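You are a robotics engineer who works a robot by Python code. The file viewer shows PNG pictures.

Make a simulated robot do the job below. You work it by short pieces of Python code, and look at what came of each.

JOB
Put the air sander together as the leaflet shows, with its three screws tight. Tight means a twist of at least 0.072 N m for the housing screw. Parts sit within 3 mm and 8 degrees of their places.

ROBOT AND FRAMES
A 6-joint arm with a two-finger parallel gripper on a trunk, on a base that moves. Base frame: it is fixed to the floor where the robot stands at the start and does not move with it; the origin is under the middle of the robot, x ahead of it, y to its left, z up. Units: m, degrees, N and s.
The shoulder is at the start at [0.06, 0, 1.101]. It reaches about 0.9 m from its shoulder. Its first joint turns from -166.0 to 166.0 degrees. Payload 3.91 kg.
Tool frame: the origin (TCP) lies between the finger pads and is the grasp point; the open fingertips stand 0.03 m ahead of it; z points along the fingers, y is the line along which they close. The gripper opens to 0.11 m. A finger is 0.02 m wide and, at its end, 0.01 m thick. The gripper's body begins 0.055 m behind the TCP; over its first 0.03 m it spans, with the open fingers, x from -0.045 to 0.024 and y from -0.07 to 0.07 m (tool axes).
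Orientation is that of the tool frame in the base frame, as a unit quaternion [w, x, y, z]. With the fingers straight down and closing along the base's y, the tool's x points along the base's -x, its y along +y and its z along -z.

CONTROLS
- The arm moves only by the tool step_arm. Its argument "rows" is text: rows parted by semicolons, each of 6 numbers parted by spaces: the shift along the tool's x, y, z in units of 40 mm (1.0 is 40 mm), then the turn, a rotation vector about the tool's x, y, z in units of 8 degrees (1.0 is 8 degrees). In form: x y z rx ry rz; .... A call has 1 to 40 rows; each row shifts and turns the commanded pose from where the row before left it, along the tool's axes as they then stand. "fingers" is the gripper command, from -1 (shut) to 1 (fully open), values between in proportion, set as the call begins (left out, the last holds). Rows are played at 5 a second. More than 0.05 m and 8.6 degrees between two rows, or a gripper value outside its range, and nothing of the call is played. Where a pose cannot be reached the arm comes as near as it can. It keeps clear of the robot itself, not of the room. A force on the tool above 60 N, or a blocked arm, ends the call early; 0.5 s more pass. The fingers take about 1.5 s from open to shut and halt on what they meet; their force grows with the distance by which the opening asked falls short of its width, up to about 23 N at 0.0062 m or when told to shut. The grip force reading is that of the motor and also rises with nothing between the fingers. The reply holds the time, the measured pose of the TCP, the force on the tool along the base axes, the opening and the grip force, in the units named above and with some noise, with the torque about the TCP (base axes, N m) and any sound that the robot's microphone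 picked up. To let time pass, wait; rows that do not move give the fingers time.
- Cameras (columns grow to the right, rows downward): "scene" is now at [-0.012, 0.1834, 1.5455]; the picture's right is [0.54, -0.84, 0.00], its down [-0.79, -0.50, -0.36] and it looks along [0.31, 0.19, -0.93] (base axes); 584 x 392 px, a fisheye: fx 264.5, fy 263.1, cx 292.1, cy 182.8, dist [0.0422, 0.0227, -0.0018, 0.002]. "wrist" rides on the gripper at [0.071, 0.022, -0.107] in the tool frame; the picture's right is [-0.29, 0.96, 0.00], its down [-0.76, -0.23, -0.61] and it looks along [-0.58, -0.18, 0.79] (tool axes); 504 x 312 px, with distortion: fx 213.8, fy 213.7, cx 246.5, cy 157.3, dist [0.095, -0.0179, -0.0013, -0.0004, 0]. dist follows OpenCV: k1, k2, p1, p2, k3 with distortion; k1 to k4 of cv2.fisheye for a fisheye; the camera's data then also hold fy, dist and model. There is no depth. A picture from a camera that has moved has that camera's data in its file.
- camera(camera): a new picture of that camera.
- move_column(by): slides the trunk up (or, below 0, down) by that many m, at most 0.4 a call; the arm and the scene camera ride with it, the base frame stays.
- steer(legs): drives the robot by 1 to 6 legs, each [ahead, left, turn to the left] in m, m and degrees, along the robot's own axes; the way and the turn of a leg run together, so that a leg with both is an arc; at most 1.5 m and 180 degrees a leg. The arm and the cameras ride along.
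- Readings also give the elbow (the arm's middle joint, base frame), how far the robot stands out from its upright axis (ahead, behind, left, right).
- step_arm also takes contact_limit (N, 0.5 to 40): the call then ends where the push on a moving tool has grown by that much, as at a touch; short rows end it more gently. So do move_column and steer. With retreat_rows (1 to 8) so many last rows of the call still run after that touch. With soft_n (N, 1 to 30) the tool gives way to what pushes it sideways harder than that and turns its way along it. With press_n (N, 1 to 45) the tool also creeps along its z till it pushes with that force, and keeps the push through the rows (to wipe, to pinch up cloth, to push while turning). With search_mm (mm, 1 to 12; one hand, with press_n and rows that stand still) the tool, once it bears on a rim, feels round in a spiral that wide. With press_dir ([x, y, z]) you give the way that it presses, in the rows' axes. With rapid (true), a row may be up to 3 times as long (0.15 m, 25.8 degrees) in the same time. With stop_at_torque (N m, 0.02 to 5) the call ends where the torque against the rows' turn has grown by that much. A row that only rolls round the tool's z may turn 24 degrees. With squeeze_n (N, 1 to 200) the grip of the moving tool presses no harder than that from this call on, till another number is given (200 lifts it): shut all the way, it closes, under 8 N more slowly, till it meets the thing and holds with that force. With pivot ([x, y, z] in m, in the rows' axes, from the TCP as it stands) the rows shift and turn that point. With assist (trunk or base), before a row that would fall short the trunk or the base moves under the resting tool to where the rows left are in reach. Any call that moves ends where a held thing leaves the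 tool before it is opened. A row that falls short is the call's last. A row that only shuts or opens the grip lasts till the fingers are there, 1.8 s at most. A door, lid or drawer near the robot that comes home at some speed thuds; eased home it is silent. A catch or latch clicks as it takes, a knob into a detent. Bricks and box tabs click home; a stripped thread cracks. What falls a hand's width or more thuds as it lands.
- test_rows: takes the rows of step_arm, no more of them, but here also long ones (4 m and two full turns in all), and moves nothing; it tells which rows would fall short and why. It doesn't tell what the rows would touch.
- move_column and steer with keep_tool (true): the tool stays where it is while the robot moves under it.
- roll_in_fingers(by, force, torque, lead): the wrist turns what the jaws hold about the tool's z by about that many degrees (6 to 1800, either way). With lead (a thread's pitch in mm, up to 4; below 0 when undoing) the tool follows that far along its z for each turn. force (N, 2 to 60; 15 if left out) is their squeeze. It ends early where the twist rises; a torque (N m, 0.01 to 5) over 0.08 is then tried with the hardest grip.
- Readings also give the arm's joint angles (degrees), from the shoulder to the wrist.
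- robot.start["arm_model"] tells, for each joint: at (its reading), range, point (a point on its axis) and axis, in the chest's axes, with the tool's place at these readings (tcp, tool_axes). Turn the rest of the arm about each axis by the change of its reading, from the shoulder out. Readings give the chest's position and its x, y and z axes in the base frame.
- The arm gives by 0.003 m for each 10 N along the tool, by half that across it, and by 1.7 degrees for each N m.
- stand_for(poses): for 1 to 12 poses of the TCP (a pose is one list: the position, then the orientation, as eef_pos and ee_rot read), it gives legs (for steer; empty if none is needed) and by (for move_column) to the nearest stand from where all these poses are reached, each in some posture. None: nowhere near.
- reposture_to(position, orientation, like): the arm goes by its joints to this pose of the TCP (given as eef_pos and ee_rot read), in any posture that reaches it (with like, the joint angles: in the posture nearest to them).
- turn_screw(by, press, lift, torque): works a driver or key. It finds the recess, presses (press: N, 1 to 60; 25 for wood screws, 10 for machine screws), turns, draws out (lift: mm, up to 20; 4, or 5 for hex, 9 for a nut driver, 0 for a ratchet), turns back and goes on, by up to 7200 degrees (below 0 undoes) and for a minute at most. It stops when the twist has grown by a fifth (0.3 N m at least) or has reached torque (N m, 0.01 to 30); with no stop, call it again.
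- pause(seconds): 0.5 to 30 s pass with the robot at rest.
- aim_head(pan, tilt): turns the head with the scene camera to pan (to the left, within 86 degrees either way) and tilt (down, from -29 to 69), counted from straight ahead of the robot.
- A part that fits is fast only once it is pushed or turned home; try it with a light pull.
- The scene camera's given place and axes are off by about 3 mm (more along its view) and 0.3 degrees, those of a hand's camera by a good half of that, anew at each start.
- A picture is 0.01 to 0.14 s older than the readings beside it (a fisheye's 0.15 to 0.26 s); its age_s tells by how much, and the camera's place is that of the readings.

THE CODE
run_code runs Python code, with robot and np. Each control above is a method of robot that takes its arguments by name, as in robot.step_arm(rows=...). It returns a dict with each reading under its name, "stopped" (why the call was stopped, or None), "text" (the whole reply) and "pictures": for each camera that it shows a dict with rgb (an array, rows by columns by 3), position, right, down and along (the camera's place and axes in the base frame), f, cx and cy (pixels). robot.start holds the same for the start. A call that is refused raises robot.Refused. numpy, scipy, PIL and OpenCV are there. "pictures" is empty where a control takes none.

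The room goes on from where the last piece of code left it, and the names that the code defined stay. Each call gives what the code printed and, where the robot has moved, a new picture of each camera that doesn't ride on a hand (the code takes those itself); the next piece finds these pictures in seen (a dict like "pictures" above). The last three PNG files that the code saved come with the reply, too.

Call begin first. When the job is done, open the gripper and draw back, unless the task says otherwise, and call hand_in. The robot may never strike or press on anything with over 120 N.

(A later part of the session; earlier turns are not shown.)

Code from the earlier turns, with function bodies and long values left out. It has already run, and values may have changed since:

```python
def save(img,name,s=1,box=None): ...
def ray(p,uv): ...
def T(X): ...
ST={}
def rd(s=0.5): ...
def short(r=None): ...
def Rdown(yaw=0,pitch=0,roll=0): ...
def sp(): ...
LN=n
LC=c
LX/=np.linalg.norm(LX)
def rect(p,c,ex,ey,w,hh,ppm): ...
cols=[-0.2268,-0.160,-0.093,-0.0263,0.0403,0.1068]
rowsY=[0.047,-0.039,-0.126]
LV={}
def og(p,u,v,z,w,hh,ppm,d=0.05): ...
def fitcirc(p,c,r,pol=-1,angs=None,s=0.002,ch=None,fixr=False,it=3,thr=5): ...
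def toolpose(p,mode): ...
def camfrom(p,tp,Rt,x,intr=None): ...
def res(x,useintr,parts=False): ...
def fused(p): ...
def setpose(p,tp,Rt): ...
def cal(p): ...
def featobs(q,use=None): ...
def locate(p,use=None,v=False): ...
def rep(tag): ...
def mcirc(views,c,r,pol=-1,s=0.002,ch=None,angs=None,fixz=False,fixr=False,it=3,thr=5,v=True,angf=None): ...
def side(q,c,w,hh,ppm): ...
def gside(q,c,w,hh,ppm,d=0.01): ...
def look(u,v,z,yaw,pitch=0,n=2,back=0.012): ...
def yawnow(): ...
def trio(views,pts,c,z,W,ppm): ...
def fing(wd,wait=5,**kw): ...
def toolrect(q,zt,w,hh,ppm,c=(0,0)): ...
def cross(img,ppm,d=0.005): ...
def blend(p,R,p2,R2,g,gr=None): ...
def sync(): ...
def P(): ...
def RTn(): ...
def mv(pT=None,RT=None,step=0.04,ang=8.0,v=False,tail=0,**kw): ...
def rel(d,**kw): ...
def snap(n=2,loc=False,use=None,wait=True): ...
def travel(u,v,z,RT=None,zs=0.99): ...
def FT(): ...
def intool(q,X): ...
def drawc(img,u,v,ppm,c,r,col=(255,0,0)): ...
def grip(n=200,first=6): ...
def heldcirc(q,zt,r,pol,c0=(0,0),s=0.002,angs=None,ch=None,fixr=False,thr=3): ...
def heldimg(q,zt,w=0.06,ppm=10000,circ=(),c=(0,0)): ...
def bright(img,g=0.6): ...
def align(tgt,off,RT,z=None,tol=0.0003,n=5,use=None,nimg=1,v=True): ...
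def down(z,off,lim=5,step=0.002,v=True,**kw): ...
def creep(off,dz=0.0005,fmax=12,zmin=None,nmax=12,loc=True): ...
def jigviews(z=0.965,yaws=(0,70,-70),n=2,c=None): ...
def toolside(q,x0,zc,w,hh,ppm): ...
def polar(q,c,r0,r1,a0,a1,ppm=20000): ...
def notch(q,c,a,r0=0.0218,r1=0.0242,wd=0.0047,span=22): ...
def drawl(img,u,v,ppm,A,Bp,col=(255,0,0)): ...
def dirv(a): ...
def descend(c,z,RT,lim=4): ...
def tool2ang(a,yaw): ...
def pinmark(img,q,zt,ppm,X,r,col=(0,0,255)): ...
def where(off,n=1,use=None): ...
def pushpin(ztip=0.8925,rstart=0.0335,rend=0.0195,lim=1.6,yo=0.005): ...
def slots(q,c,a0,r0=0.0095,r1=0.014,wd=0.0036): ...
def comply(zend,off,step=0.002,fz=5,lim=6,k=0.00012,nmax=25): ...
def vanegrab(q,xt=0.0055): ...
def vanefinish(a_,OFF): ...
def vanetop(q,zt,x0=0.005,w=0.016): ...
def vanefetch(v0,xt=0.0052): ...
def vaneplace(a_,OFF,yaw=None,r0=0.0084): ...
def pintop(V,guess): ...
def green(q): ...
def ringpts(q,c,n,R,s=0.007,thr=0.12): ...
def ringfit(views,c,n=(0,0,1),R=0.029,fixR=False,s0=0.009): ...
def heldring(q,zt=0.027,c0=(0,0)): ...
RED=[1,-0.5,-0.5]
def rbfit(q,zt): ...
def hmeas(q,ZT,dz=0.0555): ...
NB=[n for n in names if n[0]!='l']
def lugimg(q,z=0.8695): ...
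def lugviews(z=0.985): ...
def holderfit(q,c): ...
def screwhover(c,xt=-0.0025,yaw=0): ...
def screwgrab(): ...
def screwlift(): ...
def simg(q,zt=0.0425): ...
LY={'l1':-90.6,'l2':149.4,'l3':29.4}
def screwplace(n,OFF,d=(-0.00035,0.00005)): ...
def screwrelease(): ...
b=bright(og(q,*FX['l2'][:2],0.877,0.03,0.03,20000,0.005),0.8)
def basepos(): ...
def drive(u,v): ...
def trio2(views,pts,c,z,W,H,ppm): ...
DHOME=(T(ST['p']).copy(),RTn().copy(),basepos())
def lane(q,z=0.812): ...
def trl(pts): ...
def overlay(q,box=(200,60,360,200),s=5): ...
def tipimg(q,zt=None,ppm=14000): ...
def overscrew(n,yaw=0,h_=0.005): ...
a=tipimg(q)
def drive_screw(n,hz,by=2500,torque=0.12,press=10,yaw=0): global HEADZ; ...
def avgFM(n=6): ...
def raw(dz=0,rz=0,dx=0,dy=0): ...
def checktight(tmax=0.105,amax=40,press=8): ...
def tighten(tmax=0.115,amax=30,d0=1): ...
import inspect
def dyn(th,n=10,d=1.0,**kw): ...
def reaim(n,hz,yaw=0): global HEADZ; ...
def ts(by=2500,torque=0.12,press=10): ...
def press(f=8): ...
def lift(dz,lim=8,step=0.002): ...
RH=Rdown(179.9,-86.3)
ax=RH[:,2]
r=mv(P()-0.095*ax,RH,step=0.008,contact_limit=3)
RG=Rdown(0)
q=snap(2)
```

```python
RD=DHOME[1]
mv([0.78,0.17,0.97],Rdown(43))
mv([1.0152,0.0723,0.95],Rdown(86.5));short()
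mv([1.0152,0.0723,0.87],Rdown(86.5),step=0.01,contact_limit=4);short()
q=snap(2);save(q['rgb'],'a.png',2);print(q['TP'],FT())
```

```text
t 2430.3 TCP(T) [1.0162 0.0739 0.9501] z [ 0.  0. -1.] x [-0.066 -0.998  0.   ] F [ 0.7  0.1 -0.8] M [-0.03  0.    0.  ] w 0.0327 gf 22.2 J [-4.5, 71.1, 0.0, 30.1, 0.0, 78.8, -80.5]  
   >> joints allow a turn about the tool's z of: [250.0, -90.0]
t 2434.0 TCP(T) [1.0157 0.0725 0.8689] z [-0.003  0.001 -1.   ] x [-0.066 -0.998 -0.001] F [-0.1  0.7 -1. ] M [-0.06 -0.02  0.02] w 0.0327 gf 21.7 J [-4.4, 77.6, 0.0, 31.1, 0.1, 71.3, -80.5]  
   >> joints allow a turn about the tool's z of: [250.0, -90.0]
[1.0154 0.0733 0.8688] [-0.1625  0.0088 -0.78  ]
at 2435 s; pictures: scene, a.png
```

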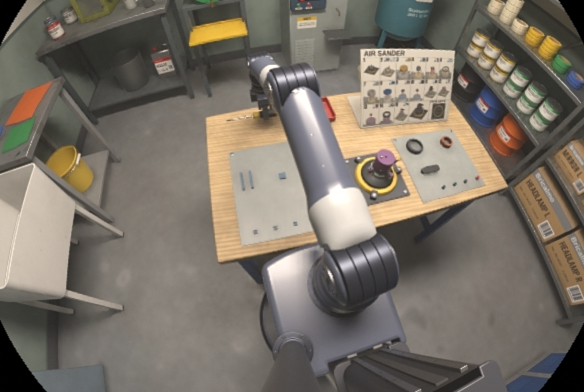

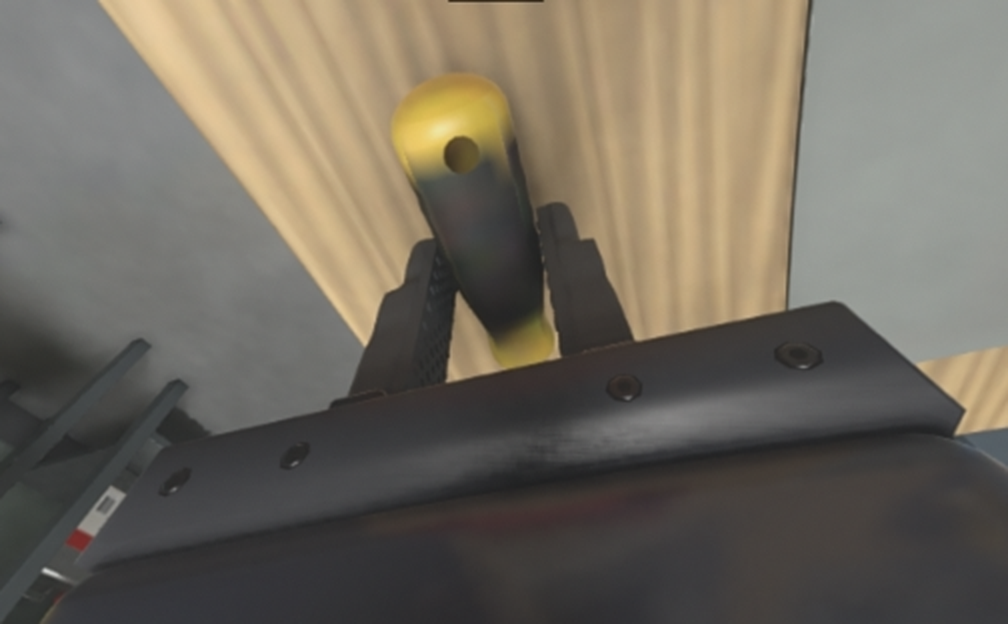

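```python
RD=Rdown(86.5)
r=mv([1.0152,0.0723,0.843],RD,step=0.004,contact_limit=3)
for k in range(14):
    r=rel([0,0,-0.001],tail=3);F_=FT();print('cmd %.1f read %.1f'%(P()[2]*1e3,ST['p'][2]*1e3),F_.round(1),T(r['moment']).round(2))
    if F_[2]>1.0 or P()[2]<0.8345: break
fing(0.039,8);rd(1.0);fing(0.052,5);rd(1.0);short()
lift(0.04,lim=4,step=0.004)
mv(np.r_[P()[:2],0.97],step=0.02)
mv([0.99,0.13,0.99],Rdown(86.5))
q=snap(2);save(q['rgb'],'a.png',2);save(og(q,1.015,0.11,0.816,0.30,0.14,2500,0.02),'b.png')
```

```text
cmd 841.3 read 841.0 [-0.   0.2 -0.9] [-0.01 -0.01  0.02]
cmd 840.2 read 839.3 [-0.1 -0.  -0.8] [-0.01  0.01  0.01]
cmd 839.2 read 839.1 [-0.4  0.1 -0.8] [ 0.02 -0.02  0.03]
cmd 838.2 read 837.7 [-0.   0.2 -0.9] [-0.04  0.02 -0.02]
cmd 837.2 read 837.3 [-0.2 -0.4  0. ] [-0.01  0.    0.02]
cmd 836.3 read 837.1 [ 0.2 -0.2  1.5] [ 0.05 -0.03  0.01]
t 2447.2 TCP(T) [1.0152 0.071  0.8366] z [-0.003  0.003 -1.   ] x [-0.058 -0.998 -0.003] F [-0.3 -0.4  0.5] M [0.   0.01 0.  ] w 0.0518 gf 0.0 J [-4.4, 81.0, 0.0, 30.2, 0.1, 68.9, -81.0]  
   >> mean force: [0.05, -0.14, 0.18]
at 2452 s; pictures: scene, a.png, b.png
```

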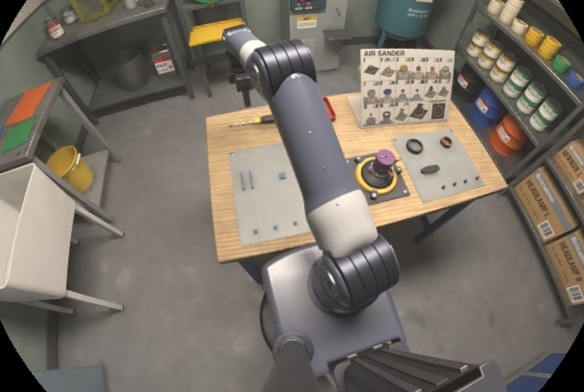

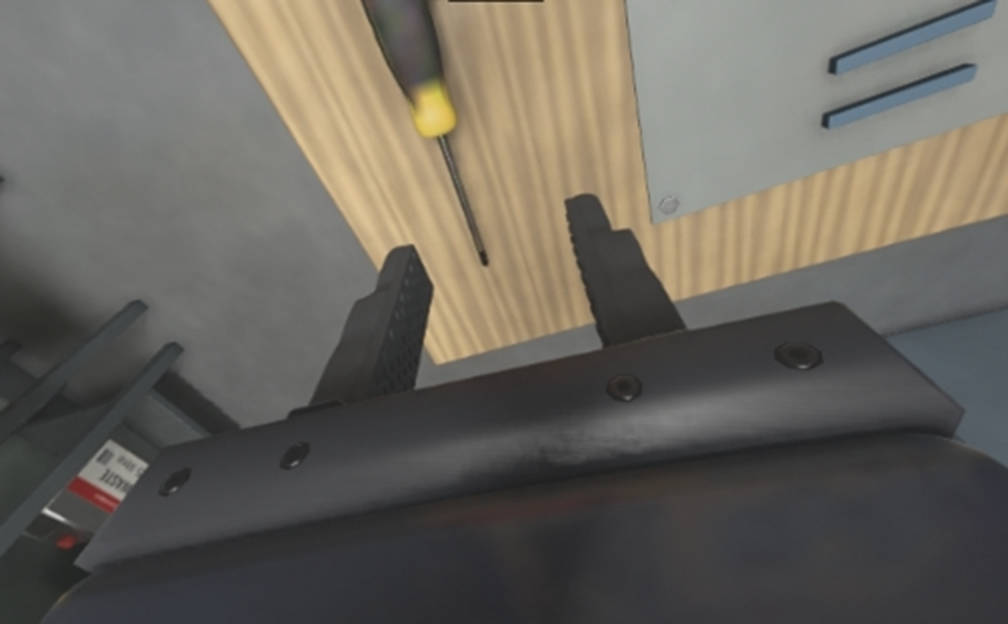

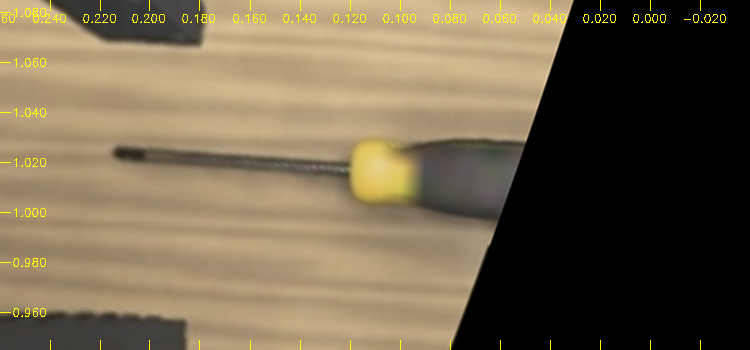

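```python
mv([0.80,0.05,1.05],Rdown(40))
mv([0.72,0.0,1.05],Rdown(0))
drive(0.25,-0.21)
mv([0.677,-0.2434,1.02],Rdown(0));q=snap(2,True,NB);print(q['O'],q['TP'],P())
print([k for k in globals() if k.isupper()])
import os;print([f for f in os.listdir('.') if f.endswith('png')])
```

```text
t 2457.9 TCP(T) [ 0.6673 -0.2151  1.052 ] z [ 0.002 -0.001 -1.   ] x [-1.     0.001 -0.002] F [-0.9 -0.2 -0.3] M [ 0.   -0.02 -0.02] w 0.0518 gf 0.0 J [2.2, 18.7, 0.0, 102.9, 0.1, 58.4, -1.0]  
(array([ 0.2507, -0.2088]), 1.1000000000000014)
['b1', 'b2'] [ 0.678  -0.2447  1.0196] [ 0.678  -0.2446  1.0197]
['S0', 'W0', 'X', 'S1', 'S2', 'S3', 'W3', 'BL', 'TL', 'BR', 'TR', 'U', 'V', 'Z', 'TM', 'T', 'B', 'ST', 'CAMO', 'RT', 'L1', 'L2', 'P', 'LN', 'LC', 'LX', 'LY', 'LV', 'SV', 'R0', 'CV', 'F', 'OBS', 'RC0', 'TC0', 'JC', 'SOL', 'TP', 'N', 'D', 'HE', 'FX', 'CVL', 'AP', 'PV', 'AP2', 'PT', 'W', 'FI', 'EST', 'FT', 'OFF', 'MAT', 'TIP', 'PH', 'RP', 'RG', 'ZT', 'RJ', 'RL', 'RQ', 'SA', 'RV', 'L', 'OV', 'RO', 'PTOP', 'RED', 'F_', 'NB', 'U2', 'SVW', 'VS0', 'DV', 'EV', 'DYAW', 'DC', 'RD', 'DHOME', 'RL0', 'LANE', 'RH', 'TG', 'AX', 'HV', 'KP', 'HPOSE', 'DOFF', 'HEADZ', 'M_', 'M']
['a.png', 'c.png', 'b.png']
at 2459 s; pictures: scene
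```

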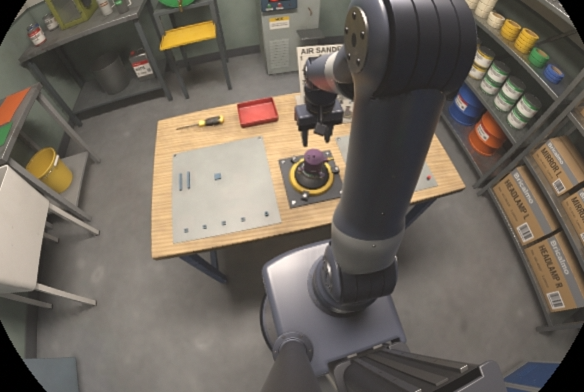

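```python
print(type(LV),len(LV),LC,LX,LY,LN)
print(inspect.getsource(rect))
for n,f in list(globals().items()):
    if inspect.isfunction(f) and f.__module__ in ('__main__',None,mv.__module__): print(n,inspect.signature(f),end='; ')
print()
try:
    it=LV.items() if isinstance(LV,dict) else enumerate(LV)
    for k,q in it: print(k,T(q['position']).round(3),T(q['along']).round(2))
except Exception as e: print(e)
```

```text
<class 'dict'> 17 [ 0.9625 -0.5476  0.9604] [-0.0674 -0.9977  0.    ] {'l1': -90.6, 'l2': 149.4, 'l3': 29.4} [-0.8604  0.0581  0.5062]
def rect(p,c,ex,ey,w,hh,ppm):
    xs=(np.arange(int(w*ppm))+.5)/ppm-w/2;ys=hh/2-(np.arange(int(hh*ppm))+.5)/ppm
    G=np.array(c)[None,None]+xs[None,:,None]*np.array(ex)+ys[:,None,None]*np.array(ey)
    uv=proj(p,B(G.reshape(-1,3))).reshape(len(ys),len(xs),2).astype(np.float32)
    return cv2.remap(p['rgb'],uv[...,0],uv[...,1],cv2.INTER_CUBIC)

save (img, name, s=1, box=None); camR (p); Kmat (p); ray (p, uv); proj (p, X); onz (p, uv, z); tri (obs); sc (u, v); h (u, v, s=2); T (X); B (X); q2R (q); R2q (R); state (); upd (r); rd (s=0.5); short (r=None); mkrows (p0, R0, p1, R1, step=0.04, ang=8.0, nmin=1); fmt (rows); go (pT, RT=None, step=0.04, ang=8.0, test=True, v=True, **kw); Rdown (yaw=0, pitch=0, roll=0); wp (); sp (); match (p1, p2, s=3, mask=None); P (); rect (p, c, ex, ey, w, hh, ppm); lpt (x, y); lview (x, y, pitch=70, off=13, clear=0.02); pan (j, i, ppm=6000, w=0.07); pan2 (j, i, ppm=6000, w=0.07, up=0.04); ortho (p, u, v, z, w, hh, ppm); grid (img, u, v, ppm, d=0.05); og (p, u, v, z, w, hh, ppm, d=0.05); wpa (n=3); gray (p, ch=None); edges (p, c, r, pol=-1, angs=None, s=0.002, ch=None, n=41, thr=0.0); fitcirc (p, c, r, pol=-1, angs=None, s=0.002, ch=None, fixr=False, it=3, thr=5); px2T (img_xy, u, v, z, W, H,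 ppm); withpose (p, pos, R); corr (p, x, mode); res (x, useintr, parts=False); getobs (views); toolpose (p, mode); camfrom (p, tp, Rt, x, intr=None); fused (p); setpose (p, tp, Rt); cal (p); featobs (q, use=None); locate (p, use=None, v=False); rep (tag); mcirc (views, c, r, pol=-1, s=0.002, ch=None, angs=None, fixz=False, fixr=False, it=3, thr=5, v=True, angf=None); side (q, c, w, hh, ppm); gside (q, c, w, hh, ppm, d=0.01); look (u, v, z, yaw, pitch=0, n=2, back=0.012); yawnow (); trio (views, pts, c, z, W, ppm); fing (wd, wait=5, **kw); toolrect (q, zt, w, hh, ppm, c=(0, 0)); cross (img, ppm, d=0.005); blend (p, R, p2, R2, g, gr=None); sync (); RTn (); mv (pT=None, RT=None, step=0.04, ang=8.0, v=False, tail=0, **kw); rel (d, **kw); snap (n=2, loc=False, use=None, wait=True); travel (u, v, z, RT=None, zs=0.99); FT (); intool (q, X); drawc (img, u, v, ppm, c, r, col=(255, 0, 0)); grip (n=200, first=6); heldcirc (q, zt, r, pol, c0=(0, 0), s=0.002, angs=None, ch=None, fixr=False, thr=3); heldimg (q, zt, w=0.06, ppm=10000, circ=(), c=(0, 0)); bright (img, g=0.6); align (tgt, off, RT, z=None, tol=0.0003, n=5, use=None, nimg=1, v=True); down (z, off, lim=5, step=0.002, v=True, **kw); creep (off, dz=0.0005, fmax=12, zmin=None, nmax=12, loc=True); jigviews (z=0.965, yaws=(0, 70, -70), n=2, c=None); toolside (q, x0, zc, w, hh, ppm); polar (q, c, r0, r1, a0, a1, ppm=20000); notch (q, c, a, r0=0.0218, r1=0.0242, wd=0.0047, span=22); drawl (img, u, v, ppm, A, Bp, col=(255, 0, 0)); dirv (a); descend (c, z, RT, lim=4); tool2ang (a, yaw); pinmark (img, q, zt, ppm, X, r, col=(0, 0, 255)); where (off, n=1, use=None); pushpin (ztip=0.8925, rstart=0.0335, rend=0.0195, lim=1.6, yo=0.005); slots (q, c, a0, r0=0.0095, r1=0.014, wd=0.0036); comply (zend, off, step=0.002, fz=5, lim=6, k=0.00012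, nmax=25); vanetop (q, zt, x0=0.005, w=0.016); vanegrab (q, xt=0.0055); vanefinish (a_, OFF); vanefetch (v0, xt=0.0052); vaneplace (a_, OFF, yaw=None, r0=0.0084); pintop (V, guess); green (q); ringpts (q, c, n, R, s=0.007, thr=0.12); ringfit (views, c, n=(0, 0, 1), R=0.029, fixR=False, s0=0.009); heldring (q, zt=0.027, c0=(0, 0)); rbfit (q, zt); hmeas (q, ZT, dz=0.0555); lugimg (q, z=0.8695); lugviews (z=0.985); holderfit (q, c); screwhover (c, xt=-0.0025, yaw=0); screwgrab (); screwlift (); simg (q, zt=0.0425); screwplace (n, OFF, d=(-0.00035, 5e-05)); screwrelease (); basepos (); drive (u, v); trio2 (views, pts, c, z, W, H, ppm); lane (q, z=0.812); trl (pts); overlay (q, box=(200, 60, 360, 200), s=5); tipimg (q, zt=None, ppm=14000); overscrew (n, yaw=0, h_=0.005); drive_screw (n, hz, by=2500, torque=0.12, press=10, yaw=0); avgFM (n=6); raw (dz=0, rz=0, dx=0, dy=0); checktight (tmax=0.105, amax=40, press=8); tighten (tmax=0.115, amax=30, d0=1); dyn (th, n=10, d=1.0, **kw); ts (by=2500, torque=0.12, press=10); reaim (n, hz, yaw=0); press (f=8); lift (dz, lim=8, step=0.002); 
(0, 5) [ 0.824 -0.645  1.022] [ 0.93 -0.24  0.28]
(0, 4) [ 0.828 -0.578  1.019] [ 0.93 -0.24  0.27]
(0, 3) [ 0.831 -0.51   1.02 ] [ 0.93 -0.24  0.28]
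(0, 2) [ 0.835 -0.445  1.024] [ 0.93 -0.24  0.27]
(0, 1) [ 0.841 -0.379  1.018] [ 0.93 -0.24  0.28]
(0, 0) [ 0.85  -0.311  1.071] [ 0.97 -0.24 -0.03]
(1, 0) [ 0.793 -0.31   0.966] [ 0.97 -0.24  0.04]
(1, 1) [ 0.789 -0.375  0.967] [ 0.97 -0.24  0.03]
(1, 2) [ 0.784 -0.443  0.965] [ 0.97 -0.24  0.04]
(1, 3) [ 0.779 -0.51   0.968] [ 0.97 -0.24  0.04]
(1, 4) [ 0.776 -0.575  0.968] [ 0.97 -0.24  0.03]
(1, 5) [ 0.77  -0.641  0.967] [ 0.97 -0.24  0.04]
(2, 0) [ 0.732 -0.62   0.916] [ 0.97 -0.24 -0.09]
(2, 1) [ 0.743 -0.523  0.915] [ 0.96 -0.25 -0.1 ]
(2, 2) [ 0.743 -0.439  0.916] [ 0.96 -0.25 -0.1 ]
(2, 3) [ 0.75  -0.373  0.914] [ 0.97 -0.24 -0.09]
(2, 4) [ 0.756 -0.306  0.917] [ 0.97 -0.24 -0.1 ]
at 2459 s; pictures: none, as the robot has not moved
```

```python
save(np.vstack([np.hstack([LV[(2,4)]['rgb'],LV[(2,3)]['rgb']]),np.hstack([LV[(2,2)]['rgb'],LV[(2,1)]['rgb']]),np.hstack([LV[(2,0)]['rgb'],LV[(1,5)]['rgb']])]),'a.png',1.6)
```

```text
at 2459 s; pictures: a.png
```

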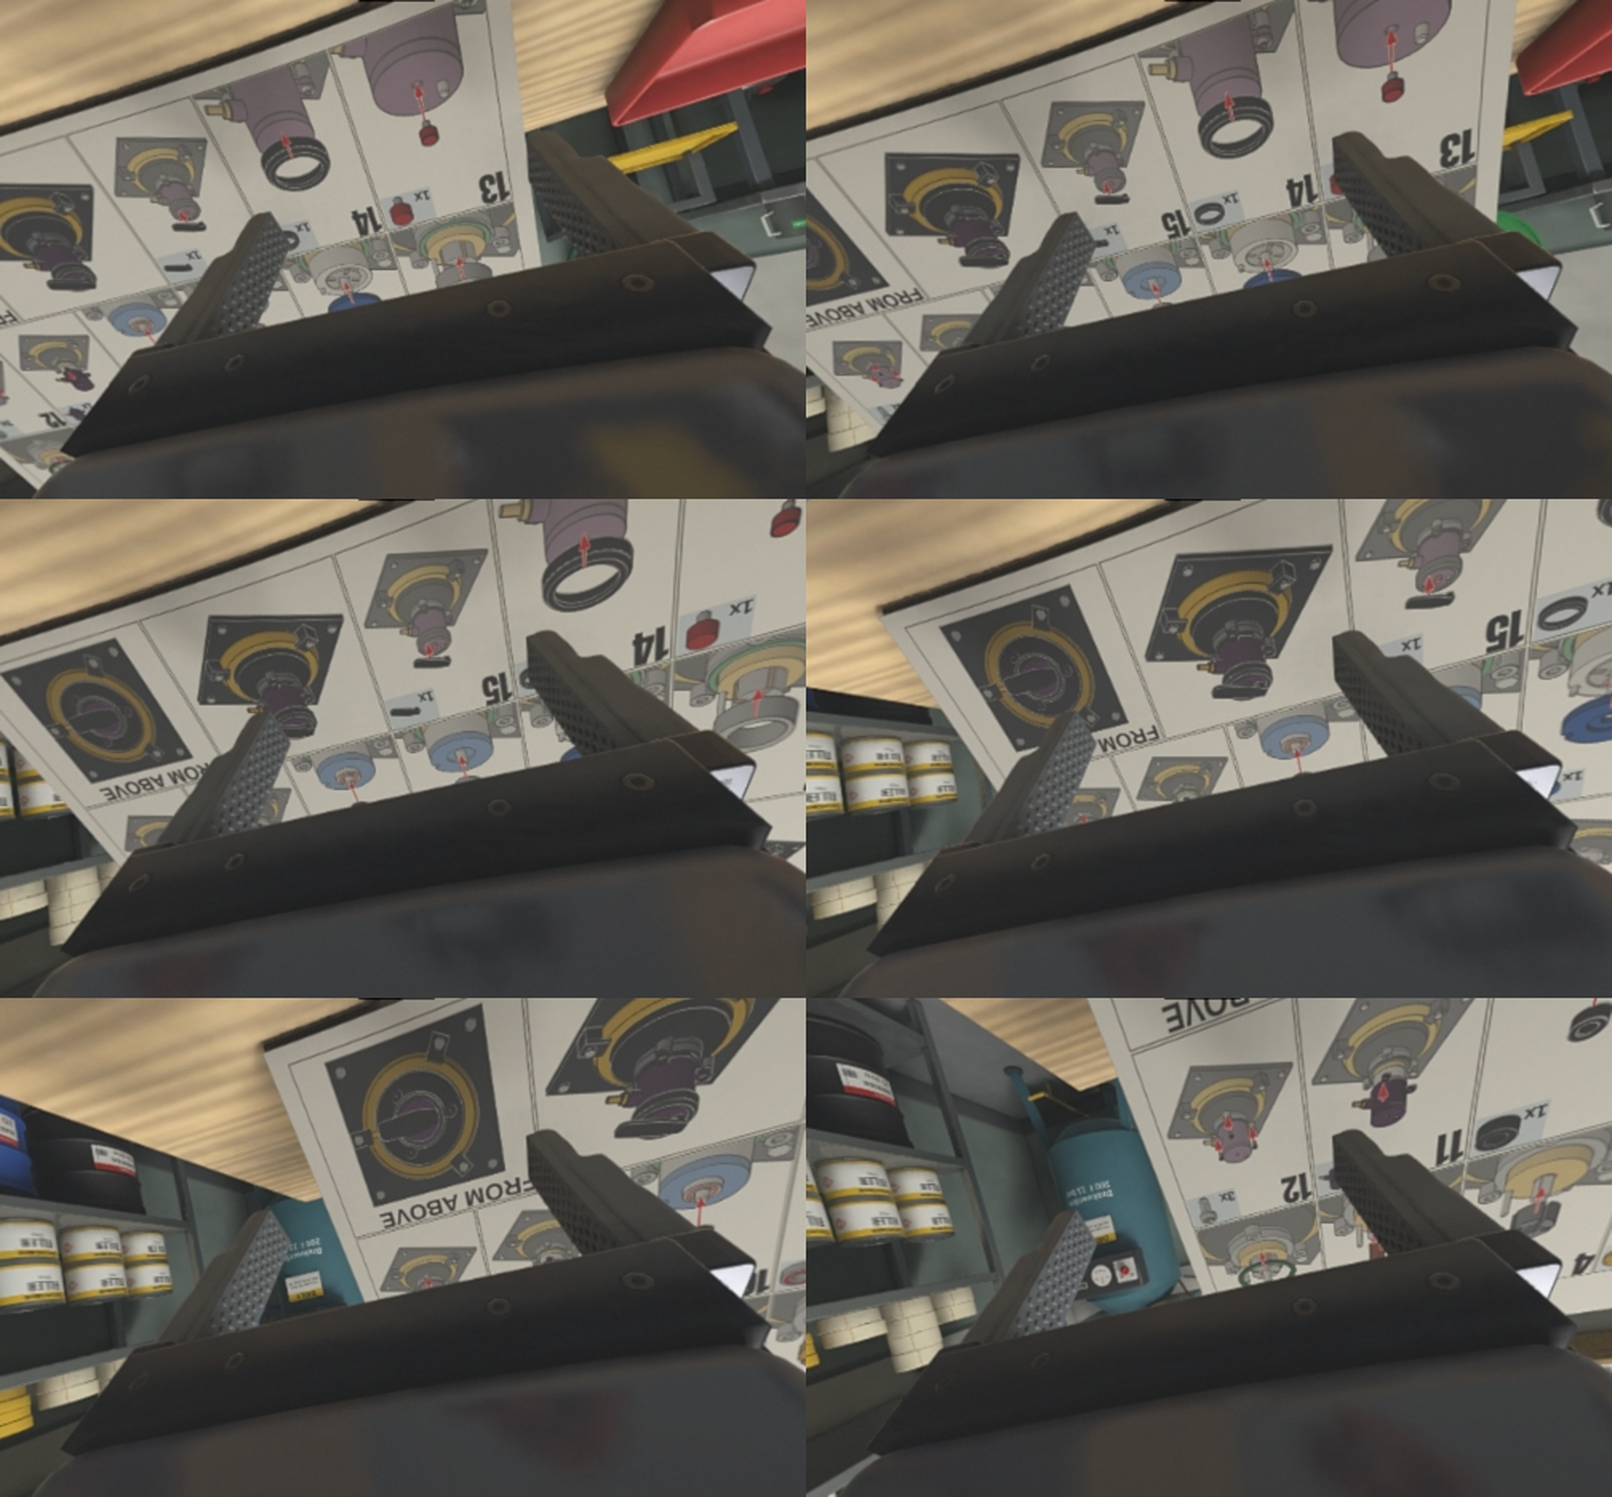

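```python
print(cols,rowsY)
def onleaf(q,uv):
    o=T(q['position']);d=T(ray(q,uv));d=np.array(d).reshape(3);t=((LC-o)@LN)/(d@LN);return o+t*d
def lcrop(k,px,w=0.07,ppm=8000):
    q=LV[k];c=onleaf(q,np.array(px,float));return bright(rect(q,c,LX,LY,w,w,ppm),0.7)
a=[lcrop((2,4),(263,55)),lcrop((2,3),(262,55)),lcrop((2,2),(268,66))]
b=[lcrop((2,1),(270,82)),lcrop((2,0),(262,70)),lcrop((2,0),(405,55))]
save(np.vstack([np.hstack(a),np.hstack(b)]),'a.png')
```

```text
[-0.2268, -0.16, -0.093, -0.0263, 0.0403, 0.1068] [0.047, -0.039, -0.126]
Traceback (most recent call last):
  File "code165", line 6, in <module>
    a=[lcrop((2,4),(263,55)),lcrop((2,3),(262,55)),lcrop((2,2),(268,66))]
       ~~~~~^^^^^^^^^^^^^^^^
  File "code165", line 5, in lcrop
    q=LV[k];c=onleaf(q,np.array(px,float));return bright(rect(q,c,LX,LY,w,w,ppm),0.7)
                                                         ~~~~^^^^^^^^^^^^^^^^^^^
  File "code8", line 25, in rect
    G=np.array(c)[None,None]+xs[None,:,None]*np.array(ex)+ys[:,None,None]*np.array(ey)
                                                          ~~~~~~~~~~~~~~~^~~~~~~~~~~~~
TypeError: unsupported operand type(s) for *: 'float' and 'dict'
at 2459 s; pictures: none, as the robot has not moved
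```

```python
LUP=np.cross(LN,LX);LUP*=np.sign(LUP[2])
def lcrop(k,px,w=0.07,ppm=8000):
    q=LV[k];c=onleaf(q,np.array(px,float));return bright(rect(q,c,LX,LUP,w,w,ppm),0.7)
a=[lcrop((2,4),(263,55)),lcrop((2,3),(262,55)),lcrop((2,2),(268,66))]
b=[lcrop((2,1),(270,82)),lcrop((2,0),(262,70)),lcrop((2,0),(405,55))]
save(np.vstack([np.hstack(a),np.hstack(b)]),'a.png')
```

```text
at 2459 s; pictures: a.png
```

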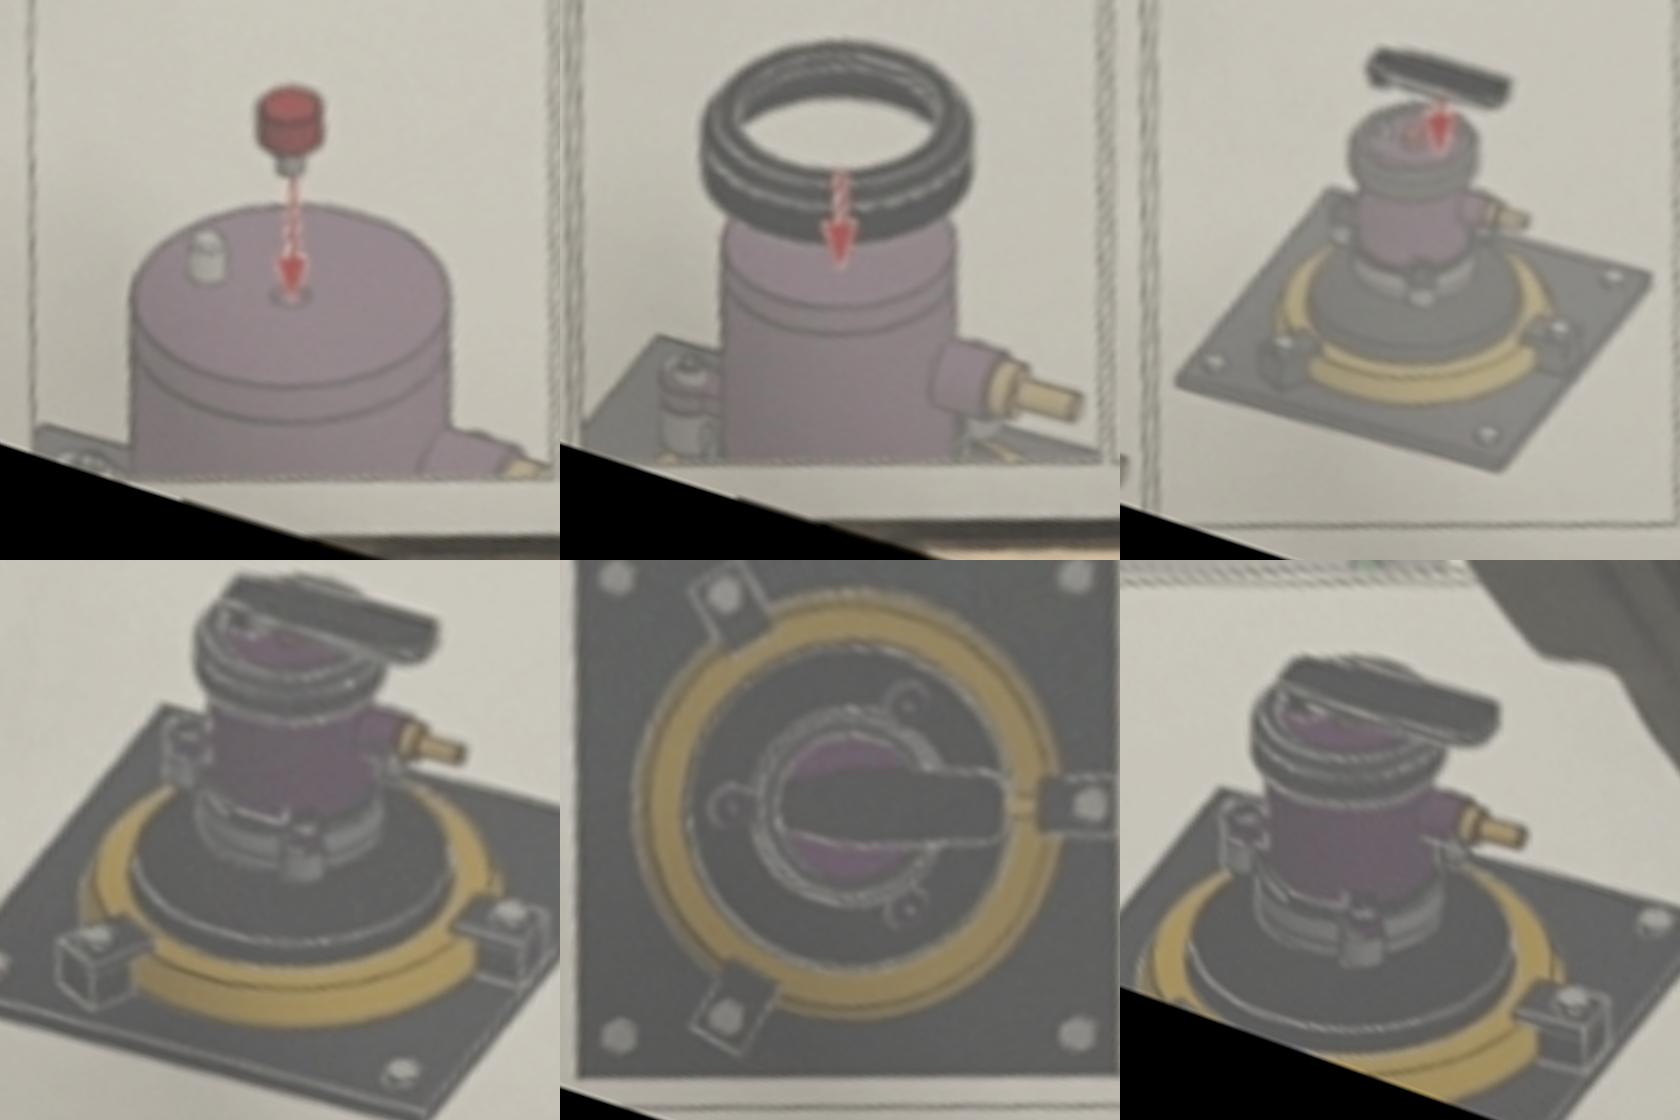

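```python
fing(0.07,4)
HVW=[]
for y in (0,45,90,135,45,-45,-90,-135):
    mv([0.6772,-0.2436,0.985],Rdown(y))
    if y==45 and len(HVW)>2: continue
    q=snap(3,True,NB);HVW.append(q);print(y,q['O'],round(q.get('e',-1),2))
mv([0.6772,-0.2436,0.985],Rdown(-90))
HC,r_=mcirc(HVW,[0.6772,-0.2436,0.9245],0.0293,pol=-1,s=0.002)
HO,rh=mcirc(HVW,[0.6772,-0.2436,0.9245],0.003,pol=1,s=0.0012)
ims=[og(q,0.677,-0.238,0.9245,0.04,0.04,10000,0.01) for q in HVW]
save(np.vstack([np.hstack(ims[:4]),np.hstack(ims[4:]+[ims[0]*0])]),'a.png')
```

```text
0 ['b2', 'c1', 'c2'] 0.02
45 ['b1', 'b2', 'b4', 'c2', 'c3'] 0.05
90 ['b1', 'c1', 'c3'] 0.05
135 ['b1', 'b3', 'b4', 'c1', 'c3'] 0.05
-45 ['b1', 'b2', 'b3', 'c1'] 0.05
-90 ['b3', 'c3'] 0.03
-135 ['b2', 'b3', 'b4', 'c3'] 0.05
circle c [ 677.36 -243.9   923.9 ] r 29.16 n 251 med 0.15
circle c [ 677.3  -243.81  924.19] r 3.14 n 420 med 0.10
at 2480 s; pictures: scene, a.png
```

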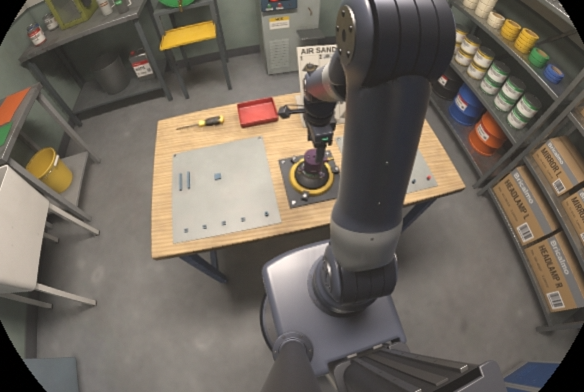

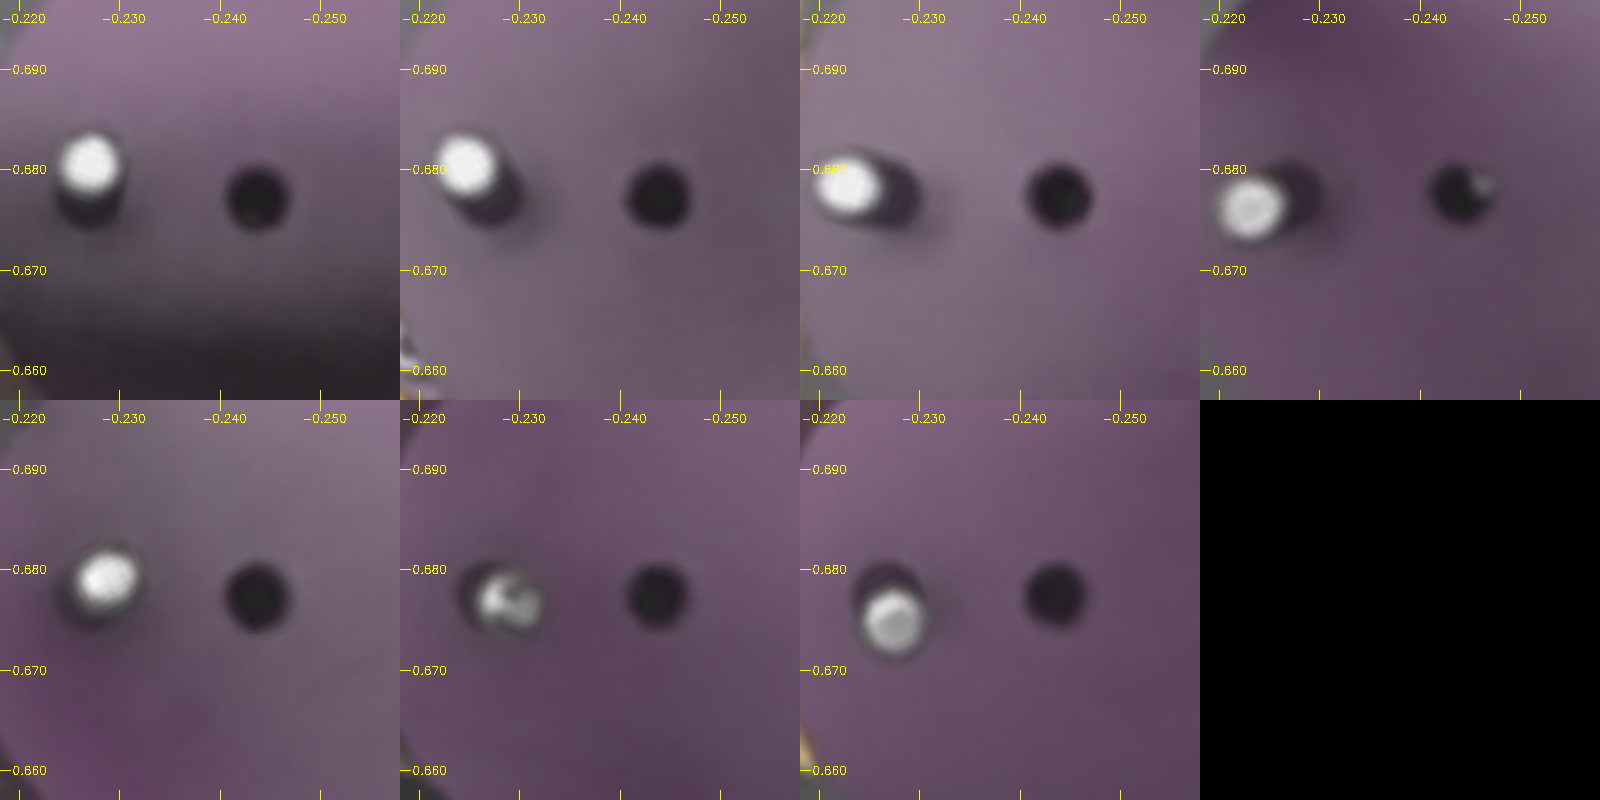

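```python
PEG,rp=mcirc(HVW[:5]+HVW[6:],[0.6775,-0.2268,0.931],0.0028,pol=-1,s=0.0012)
def nearangs(q,c):
    d=T(q['position'])-c;a0=np.degrees(np.arctan2(d[1],d[0]));return np.arange(a0-60,a0+61,6)
PEGB,rb=mcirc(HVW,[0.6775,-0.2268,0.9241],0.0033,pol=1,s=0.001,angf=nearangs,fixz=True,thr=2)
BC=np.array([0.5729,-0.6527,0.818])
fing(0.05,2)
mv([0.60,-0.50,0.99],Rdown(-90))
mv([BC[0],BC[1],0.93],Rdown(-90))
BV=[]
for y in (-90,-30,30,90):
    mv([BC[0],BC[1],0.878],Rdown(y),step=0.02);BV.append(snap(3))
short()
save(np.vstack([np.hstack([og(q,BC[0],BC[1],0.818,0.04,0.04,10000,0.01) for q in BV]),np.hstack([gside(q,[BC[0],BC[1],0.812],0.04,0.04,10000,0.005) for q in BV])]),'a.png')
```

```text
circle c [ 677.59 -226.72  931.34] r 2.54 n 360 med 0.11
circle c [ 677.41 -226.82  924.1 ] r 3.26 n 147 med 0.10
t 2493.7 TCP(T) [ 0.5727 -0.6523  0.8798] z [ 0.  0. -1.] x [-0. -1.  0.] F [ 0.7  1.1 -0.2] M [-0.   -0.01 -0.04] w 0.05 gf 0.0 J [60.3, 56.1, 0.0, 76.0, -0.2, 47.9, -148.8]  
   >> mean force: [0.1, -0.13, -0.11]
at 2494 s; pictures: scene, a.png
```

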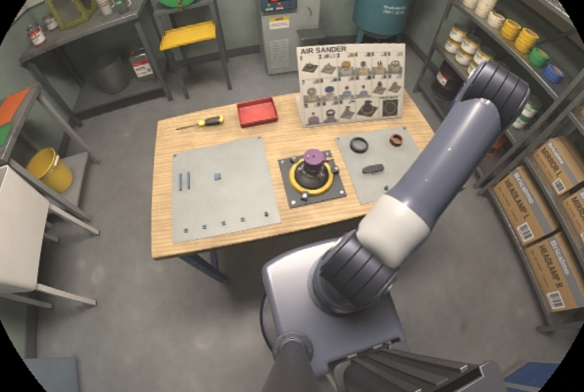

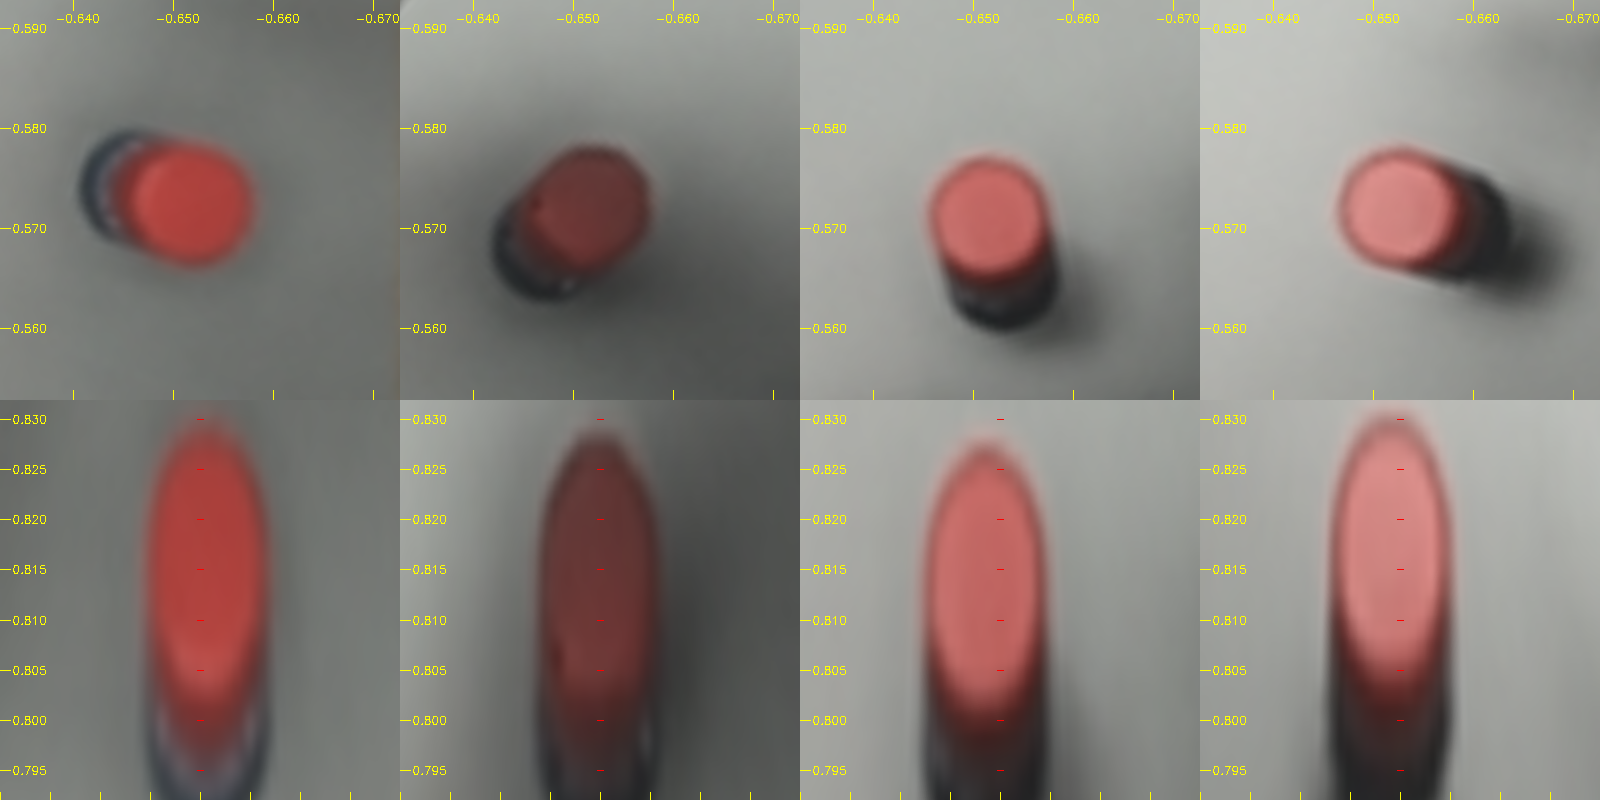

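```python
print(RED)
def farangs(q,c):
    d=T(q['position'])-c;a0=np.degrees(np.arctan2(d[1],d[0]))+180;return np.arange(a0-85,a0+86,6)
BT,rb=mcirc(BV,[0.572,-0.652,0.8175],0.006,pol=-1,s=0.0015,ch=RED,angf=farangs,fixr=True)
for q in BV: f=holderfit(q,BC);print(f['c'],f['e'])
mv([0.572,-0.652,0.878],Rdown(0));mv([0.572,-0.652,0.878],Rdown(-90))
fing(0.024,3)
```

```text
[1, -0.5, -0.5]
circle c [ 572.22 -652.19  817.08] r 6.00 n 116 med 0.13
[ 0.5723 -0.6522  0.803 ] 0.060940677307562245
[ 0.5724 -0.652   0.803 ] 0.04917383553058527
[ 0.5712 -0.6516  0.803 ] 0.062106887067746655
[ 0.5718 -0.6525  0.803 ] 0.09313899119320085
at 2501 s; pictures: scene
```

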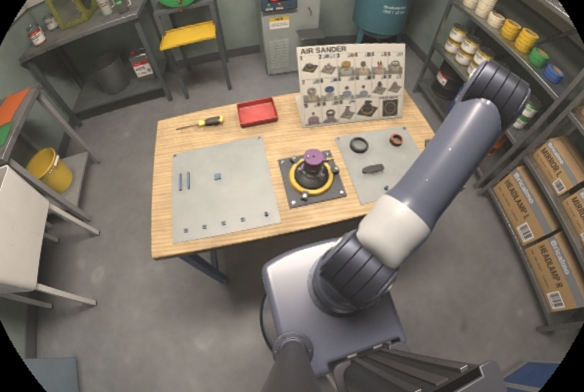

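```python
RG=Rdown(-90)
def capfit(q,c,z=0.8171):
    c=np.r_[c[:2],z]
    return fitcirc(q,c,0.006,-1,angs=farangs(q,c),s=0.002,ch=RED,fixr=True,thr=3)
c=BT.copy()
mv([c[0],c[1],0.862],RG,step=0.005,contact_limit=3)
for z in (0.851,0.8445,0.8415):
    q=snap(2);f=capfit(q,c);t=intool(q,f['c']);f2=holderfit(q,c);print(' cap in tool',t,round(f['e'],2),'holder',intool(q,f2['c']),q['TP'])
    d=RG@np.array([t[0]-0.0,t[1]-0.0003,0]);r=mv(np.r_[(P()+d)[:2],z],RG,step=0.002,contact_limit=2.5)
    if r['stopped']: break
q=snap(3);f=capfit(q,c);print(' cap in tool',intool(q,f['c']),round(f['e'],2),q['TP'],P(),FT())
save(q['rgb'],'a.png',4,(170,60,330,200))
```

```text
cap in tool [0.0003 0.0009 0.0445] 0.09 holder [0.0003 0.0009 0.0586] [ 0.5717 -0.6523  0.8616]
 cap in tool [0.0008 0.0014 0.0328] 0.1 holder [0.0008 0.0013 0.0469] [ 0.5715 -0.6527  0.8499]
 cap in tool [-0.0012 -0.0012  0.028 ] 0.05 holder [-0.0009 -0.0012  0.0421] [ 0.5743 -0.6512  0.8451]
 cap in tool [0.0004 0.0004 0.0247] 0.09 [ 0.5727 -0.653   0.8418] [ 0.5724 -0.6527  0.8416] [0.2307 0.0342 0.11  ]
at 2507 s; pictures: scene, a.png
```

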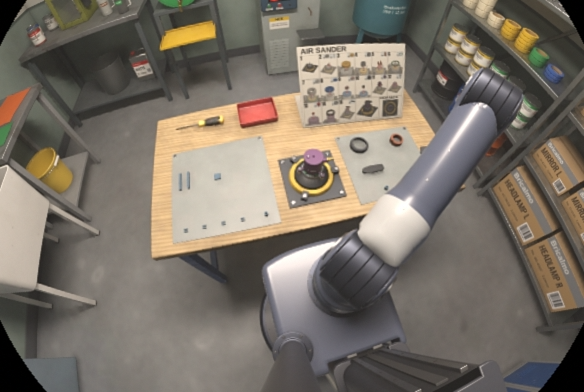

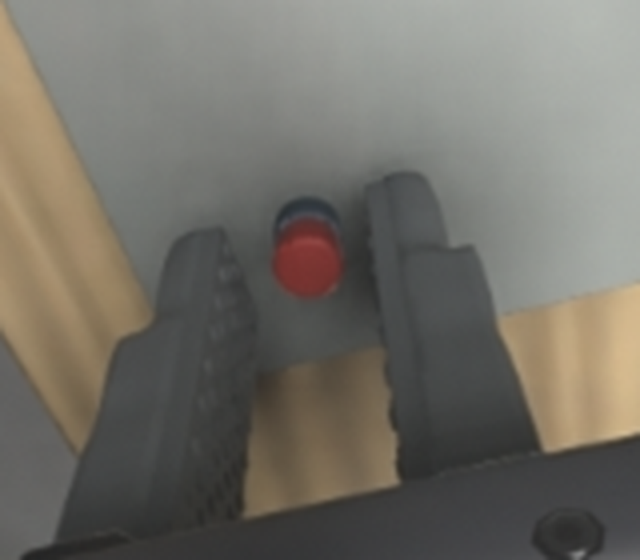

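```python
grip(14,6)
q=snap(2);f=capfit(q,c);print(' cap in tool',intool(q,f['c']),round(f['e'],2),FT());ZT=intool(q,f['c'])[2]
for k in range(4):
    r=rel([0,0,0.001],tail=2);print(FT(),r['grip_width'])
    if FT()[2]<-3: raise RuntimeError('pull')
lift(0.012,lim=4);lift(0.03,lim=4,step=0.005);short()
q=snap(3)
f=heldcirc(q,ZT,0.006,-1,c0=(0,0),s=0.002,ch=RED,angs=np.r_[np.arange(-60,61,5)],fixr=True);print(f['t'],f['e'],f['n'])
save(q['rgb'],'a.png',4,(170,60,330,200));save(heldimg(q,ZT,0.04,14000,[f]),'b.png')
```

```text
t 2511.8 TCP(T) [ 0.5728 -0.6524  0.841 ] z [-0.002 -0.001 -1.   ] x [ 0.     1.    -0.001] F [ 0.5  0.4 -0.7] M [ 0.   -0.02  0.02] w 0.0106 gf 12.4 J [60.5, 60.5, 0.0, 75.4, -0.1, 44.1, 30.9]  
   >> mean force: [0.14, 0.15, 0.29] | joints allow a turn about the tool's z of: [140.0, -200.0]
 cap in tool [0.0004 0.0003 0.0246] 0.12 [0.2622 0.1377 0.08  ]
[-0.5428 -0.5365  0.43  ] 0.0105
[-1.1528 -0.9598  0.4   ] 0.0105
[ 0.0138 -0.2216  0.45  ] 0.0105
[-0.045 -0.024 -0.27 ] 0.0105
t 2518.6 TCP(T) [ 0.5724 -0.6524  0.8892] z [ 0.009 -0.001 -1.   ] x [ 0.     1.    -0.001] F [ 0.   0.1 -0.8] M [-0.03  0.    0.02] w 0.0105 gf 13.8 J [60.7, 54.9, 0.0, 76.3, 0.4, 48.5, 30.4]  
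   >> joints allow a turn about the tool's z of: [140.0, -200.0]
[ 0.0012 -0.0008  0.0246] 0.2703295127837414 25
at 2519 s; pictures: scene, a.png, b.png
```

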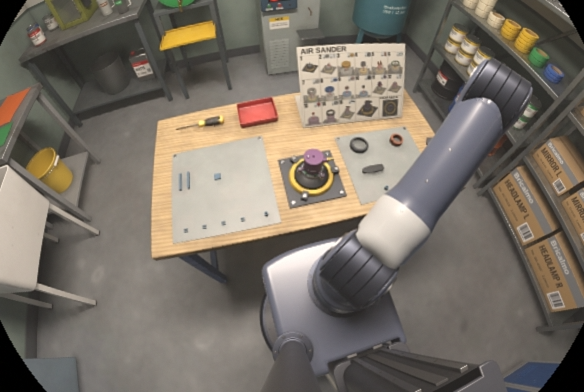

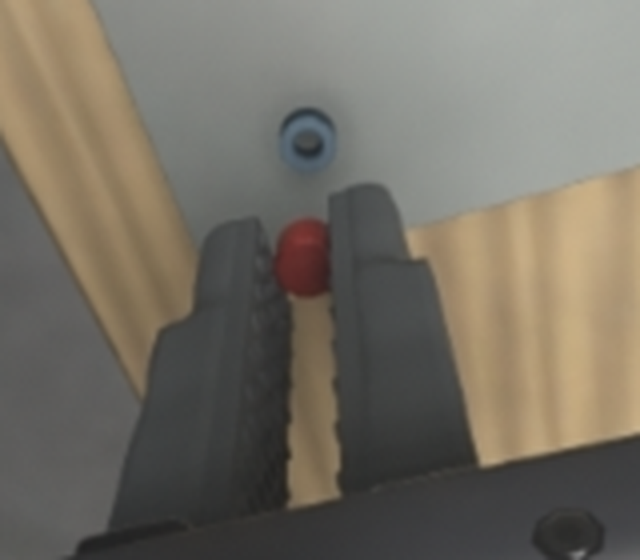

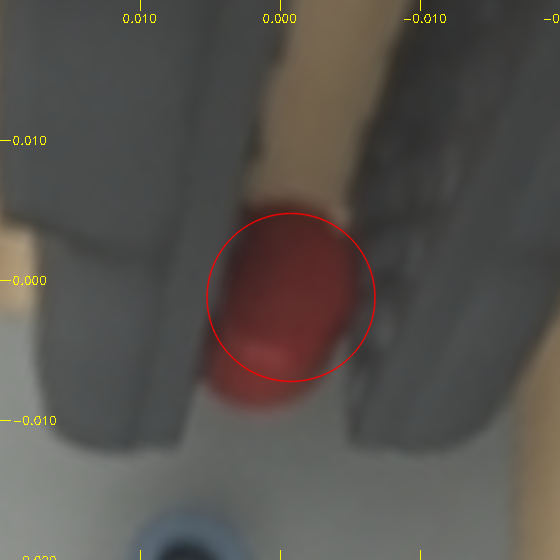

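```python
OFF=np.array([0.0004,0.0003,0.0384]);HO=np.array([0.6773,-0.2438,0.9241]);PEG=np.array([0.67755,-0.22675,0.9313])
RJ=Rdown(-90)
mv(np.r_[P()[:2],1.01]);tcp=HO-RJ@OFF
mv([tcp[0],tcp[1],1.01],RJ);snap(1,True,NB)
mv([tcp[0],tcp[1],0.985],RJ,step=0.005,contact_limit=3)
def hrel(q):
    out={}
    f=fitcirc(q,HO,0.00314,1,s=0.0015,fixr=True,thr=3)
    if f: out['hole']=((f['c']-HO)[:2]*1e3).round(2),f['n'],round(f['e'],2)
    f=fitcirc(q,PEG,0.00254,-1,s=0.0012,fixr=True,thr=3)
    if f: out['peg']=((f['c']-PEG)[:2]*1e3).round(2),f['n'],round(f['e'],2)
    f=fitcirc(q,np.r_[PEG[:2]+[-0.0001,-0.0001],0.9241],0.00326,1,angs=nearangs(q,PEG),s=0.0012,fixr=True,thr=2)
    if f: out['pegb']=((f['c']-PEG)[:2]*1e3).round(2),f['n'],round(f['e'],2)
    print('  rel',out);return out
q=align(HO,OFF,RJ,z=HO[2]+0.016,tol=0.0004,n=4,use=NB);q=snap(3,True,NB);hrel(q)
print((q['TP']+q['TR']@OFF)*1e3)
save(q['rgb'],'a.png',4,(170,20,330,200));save(og(q,0.677,-0.238,0.9241,0.07,0.07,9000,0.01),'b.png')
```

```text
align [ 675.95 -242.95  946.37] err [ 1.35 -0.85 -6.27] rot [-0.3  -0.24  0.02] ['b2', 'b3', 'c3'] 0.07
 align [ 677.46 -243.67  939.39] err [-0.16 -0.13  0.71] rot [-0.14  0.3  -0.02] ['b2', 'b3', 'c3'] 0.01
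  rel {'hole': (array([ 0.25, -0.43]), 60, np.float64(0.16)), 'peg': (array([ 0.18, -0.  ]), 60, np.float64(0.16)), 'pegb': (array([-0.12, -0.14]), 21, np.float64(0.08))}
[ 677.4841 -243.6914  939.4527]
at 2528 s; pictures: scene, a.png, b.png
```

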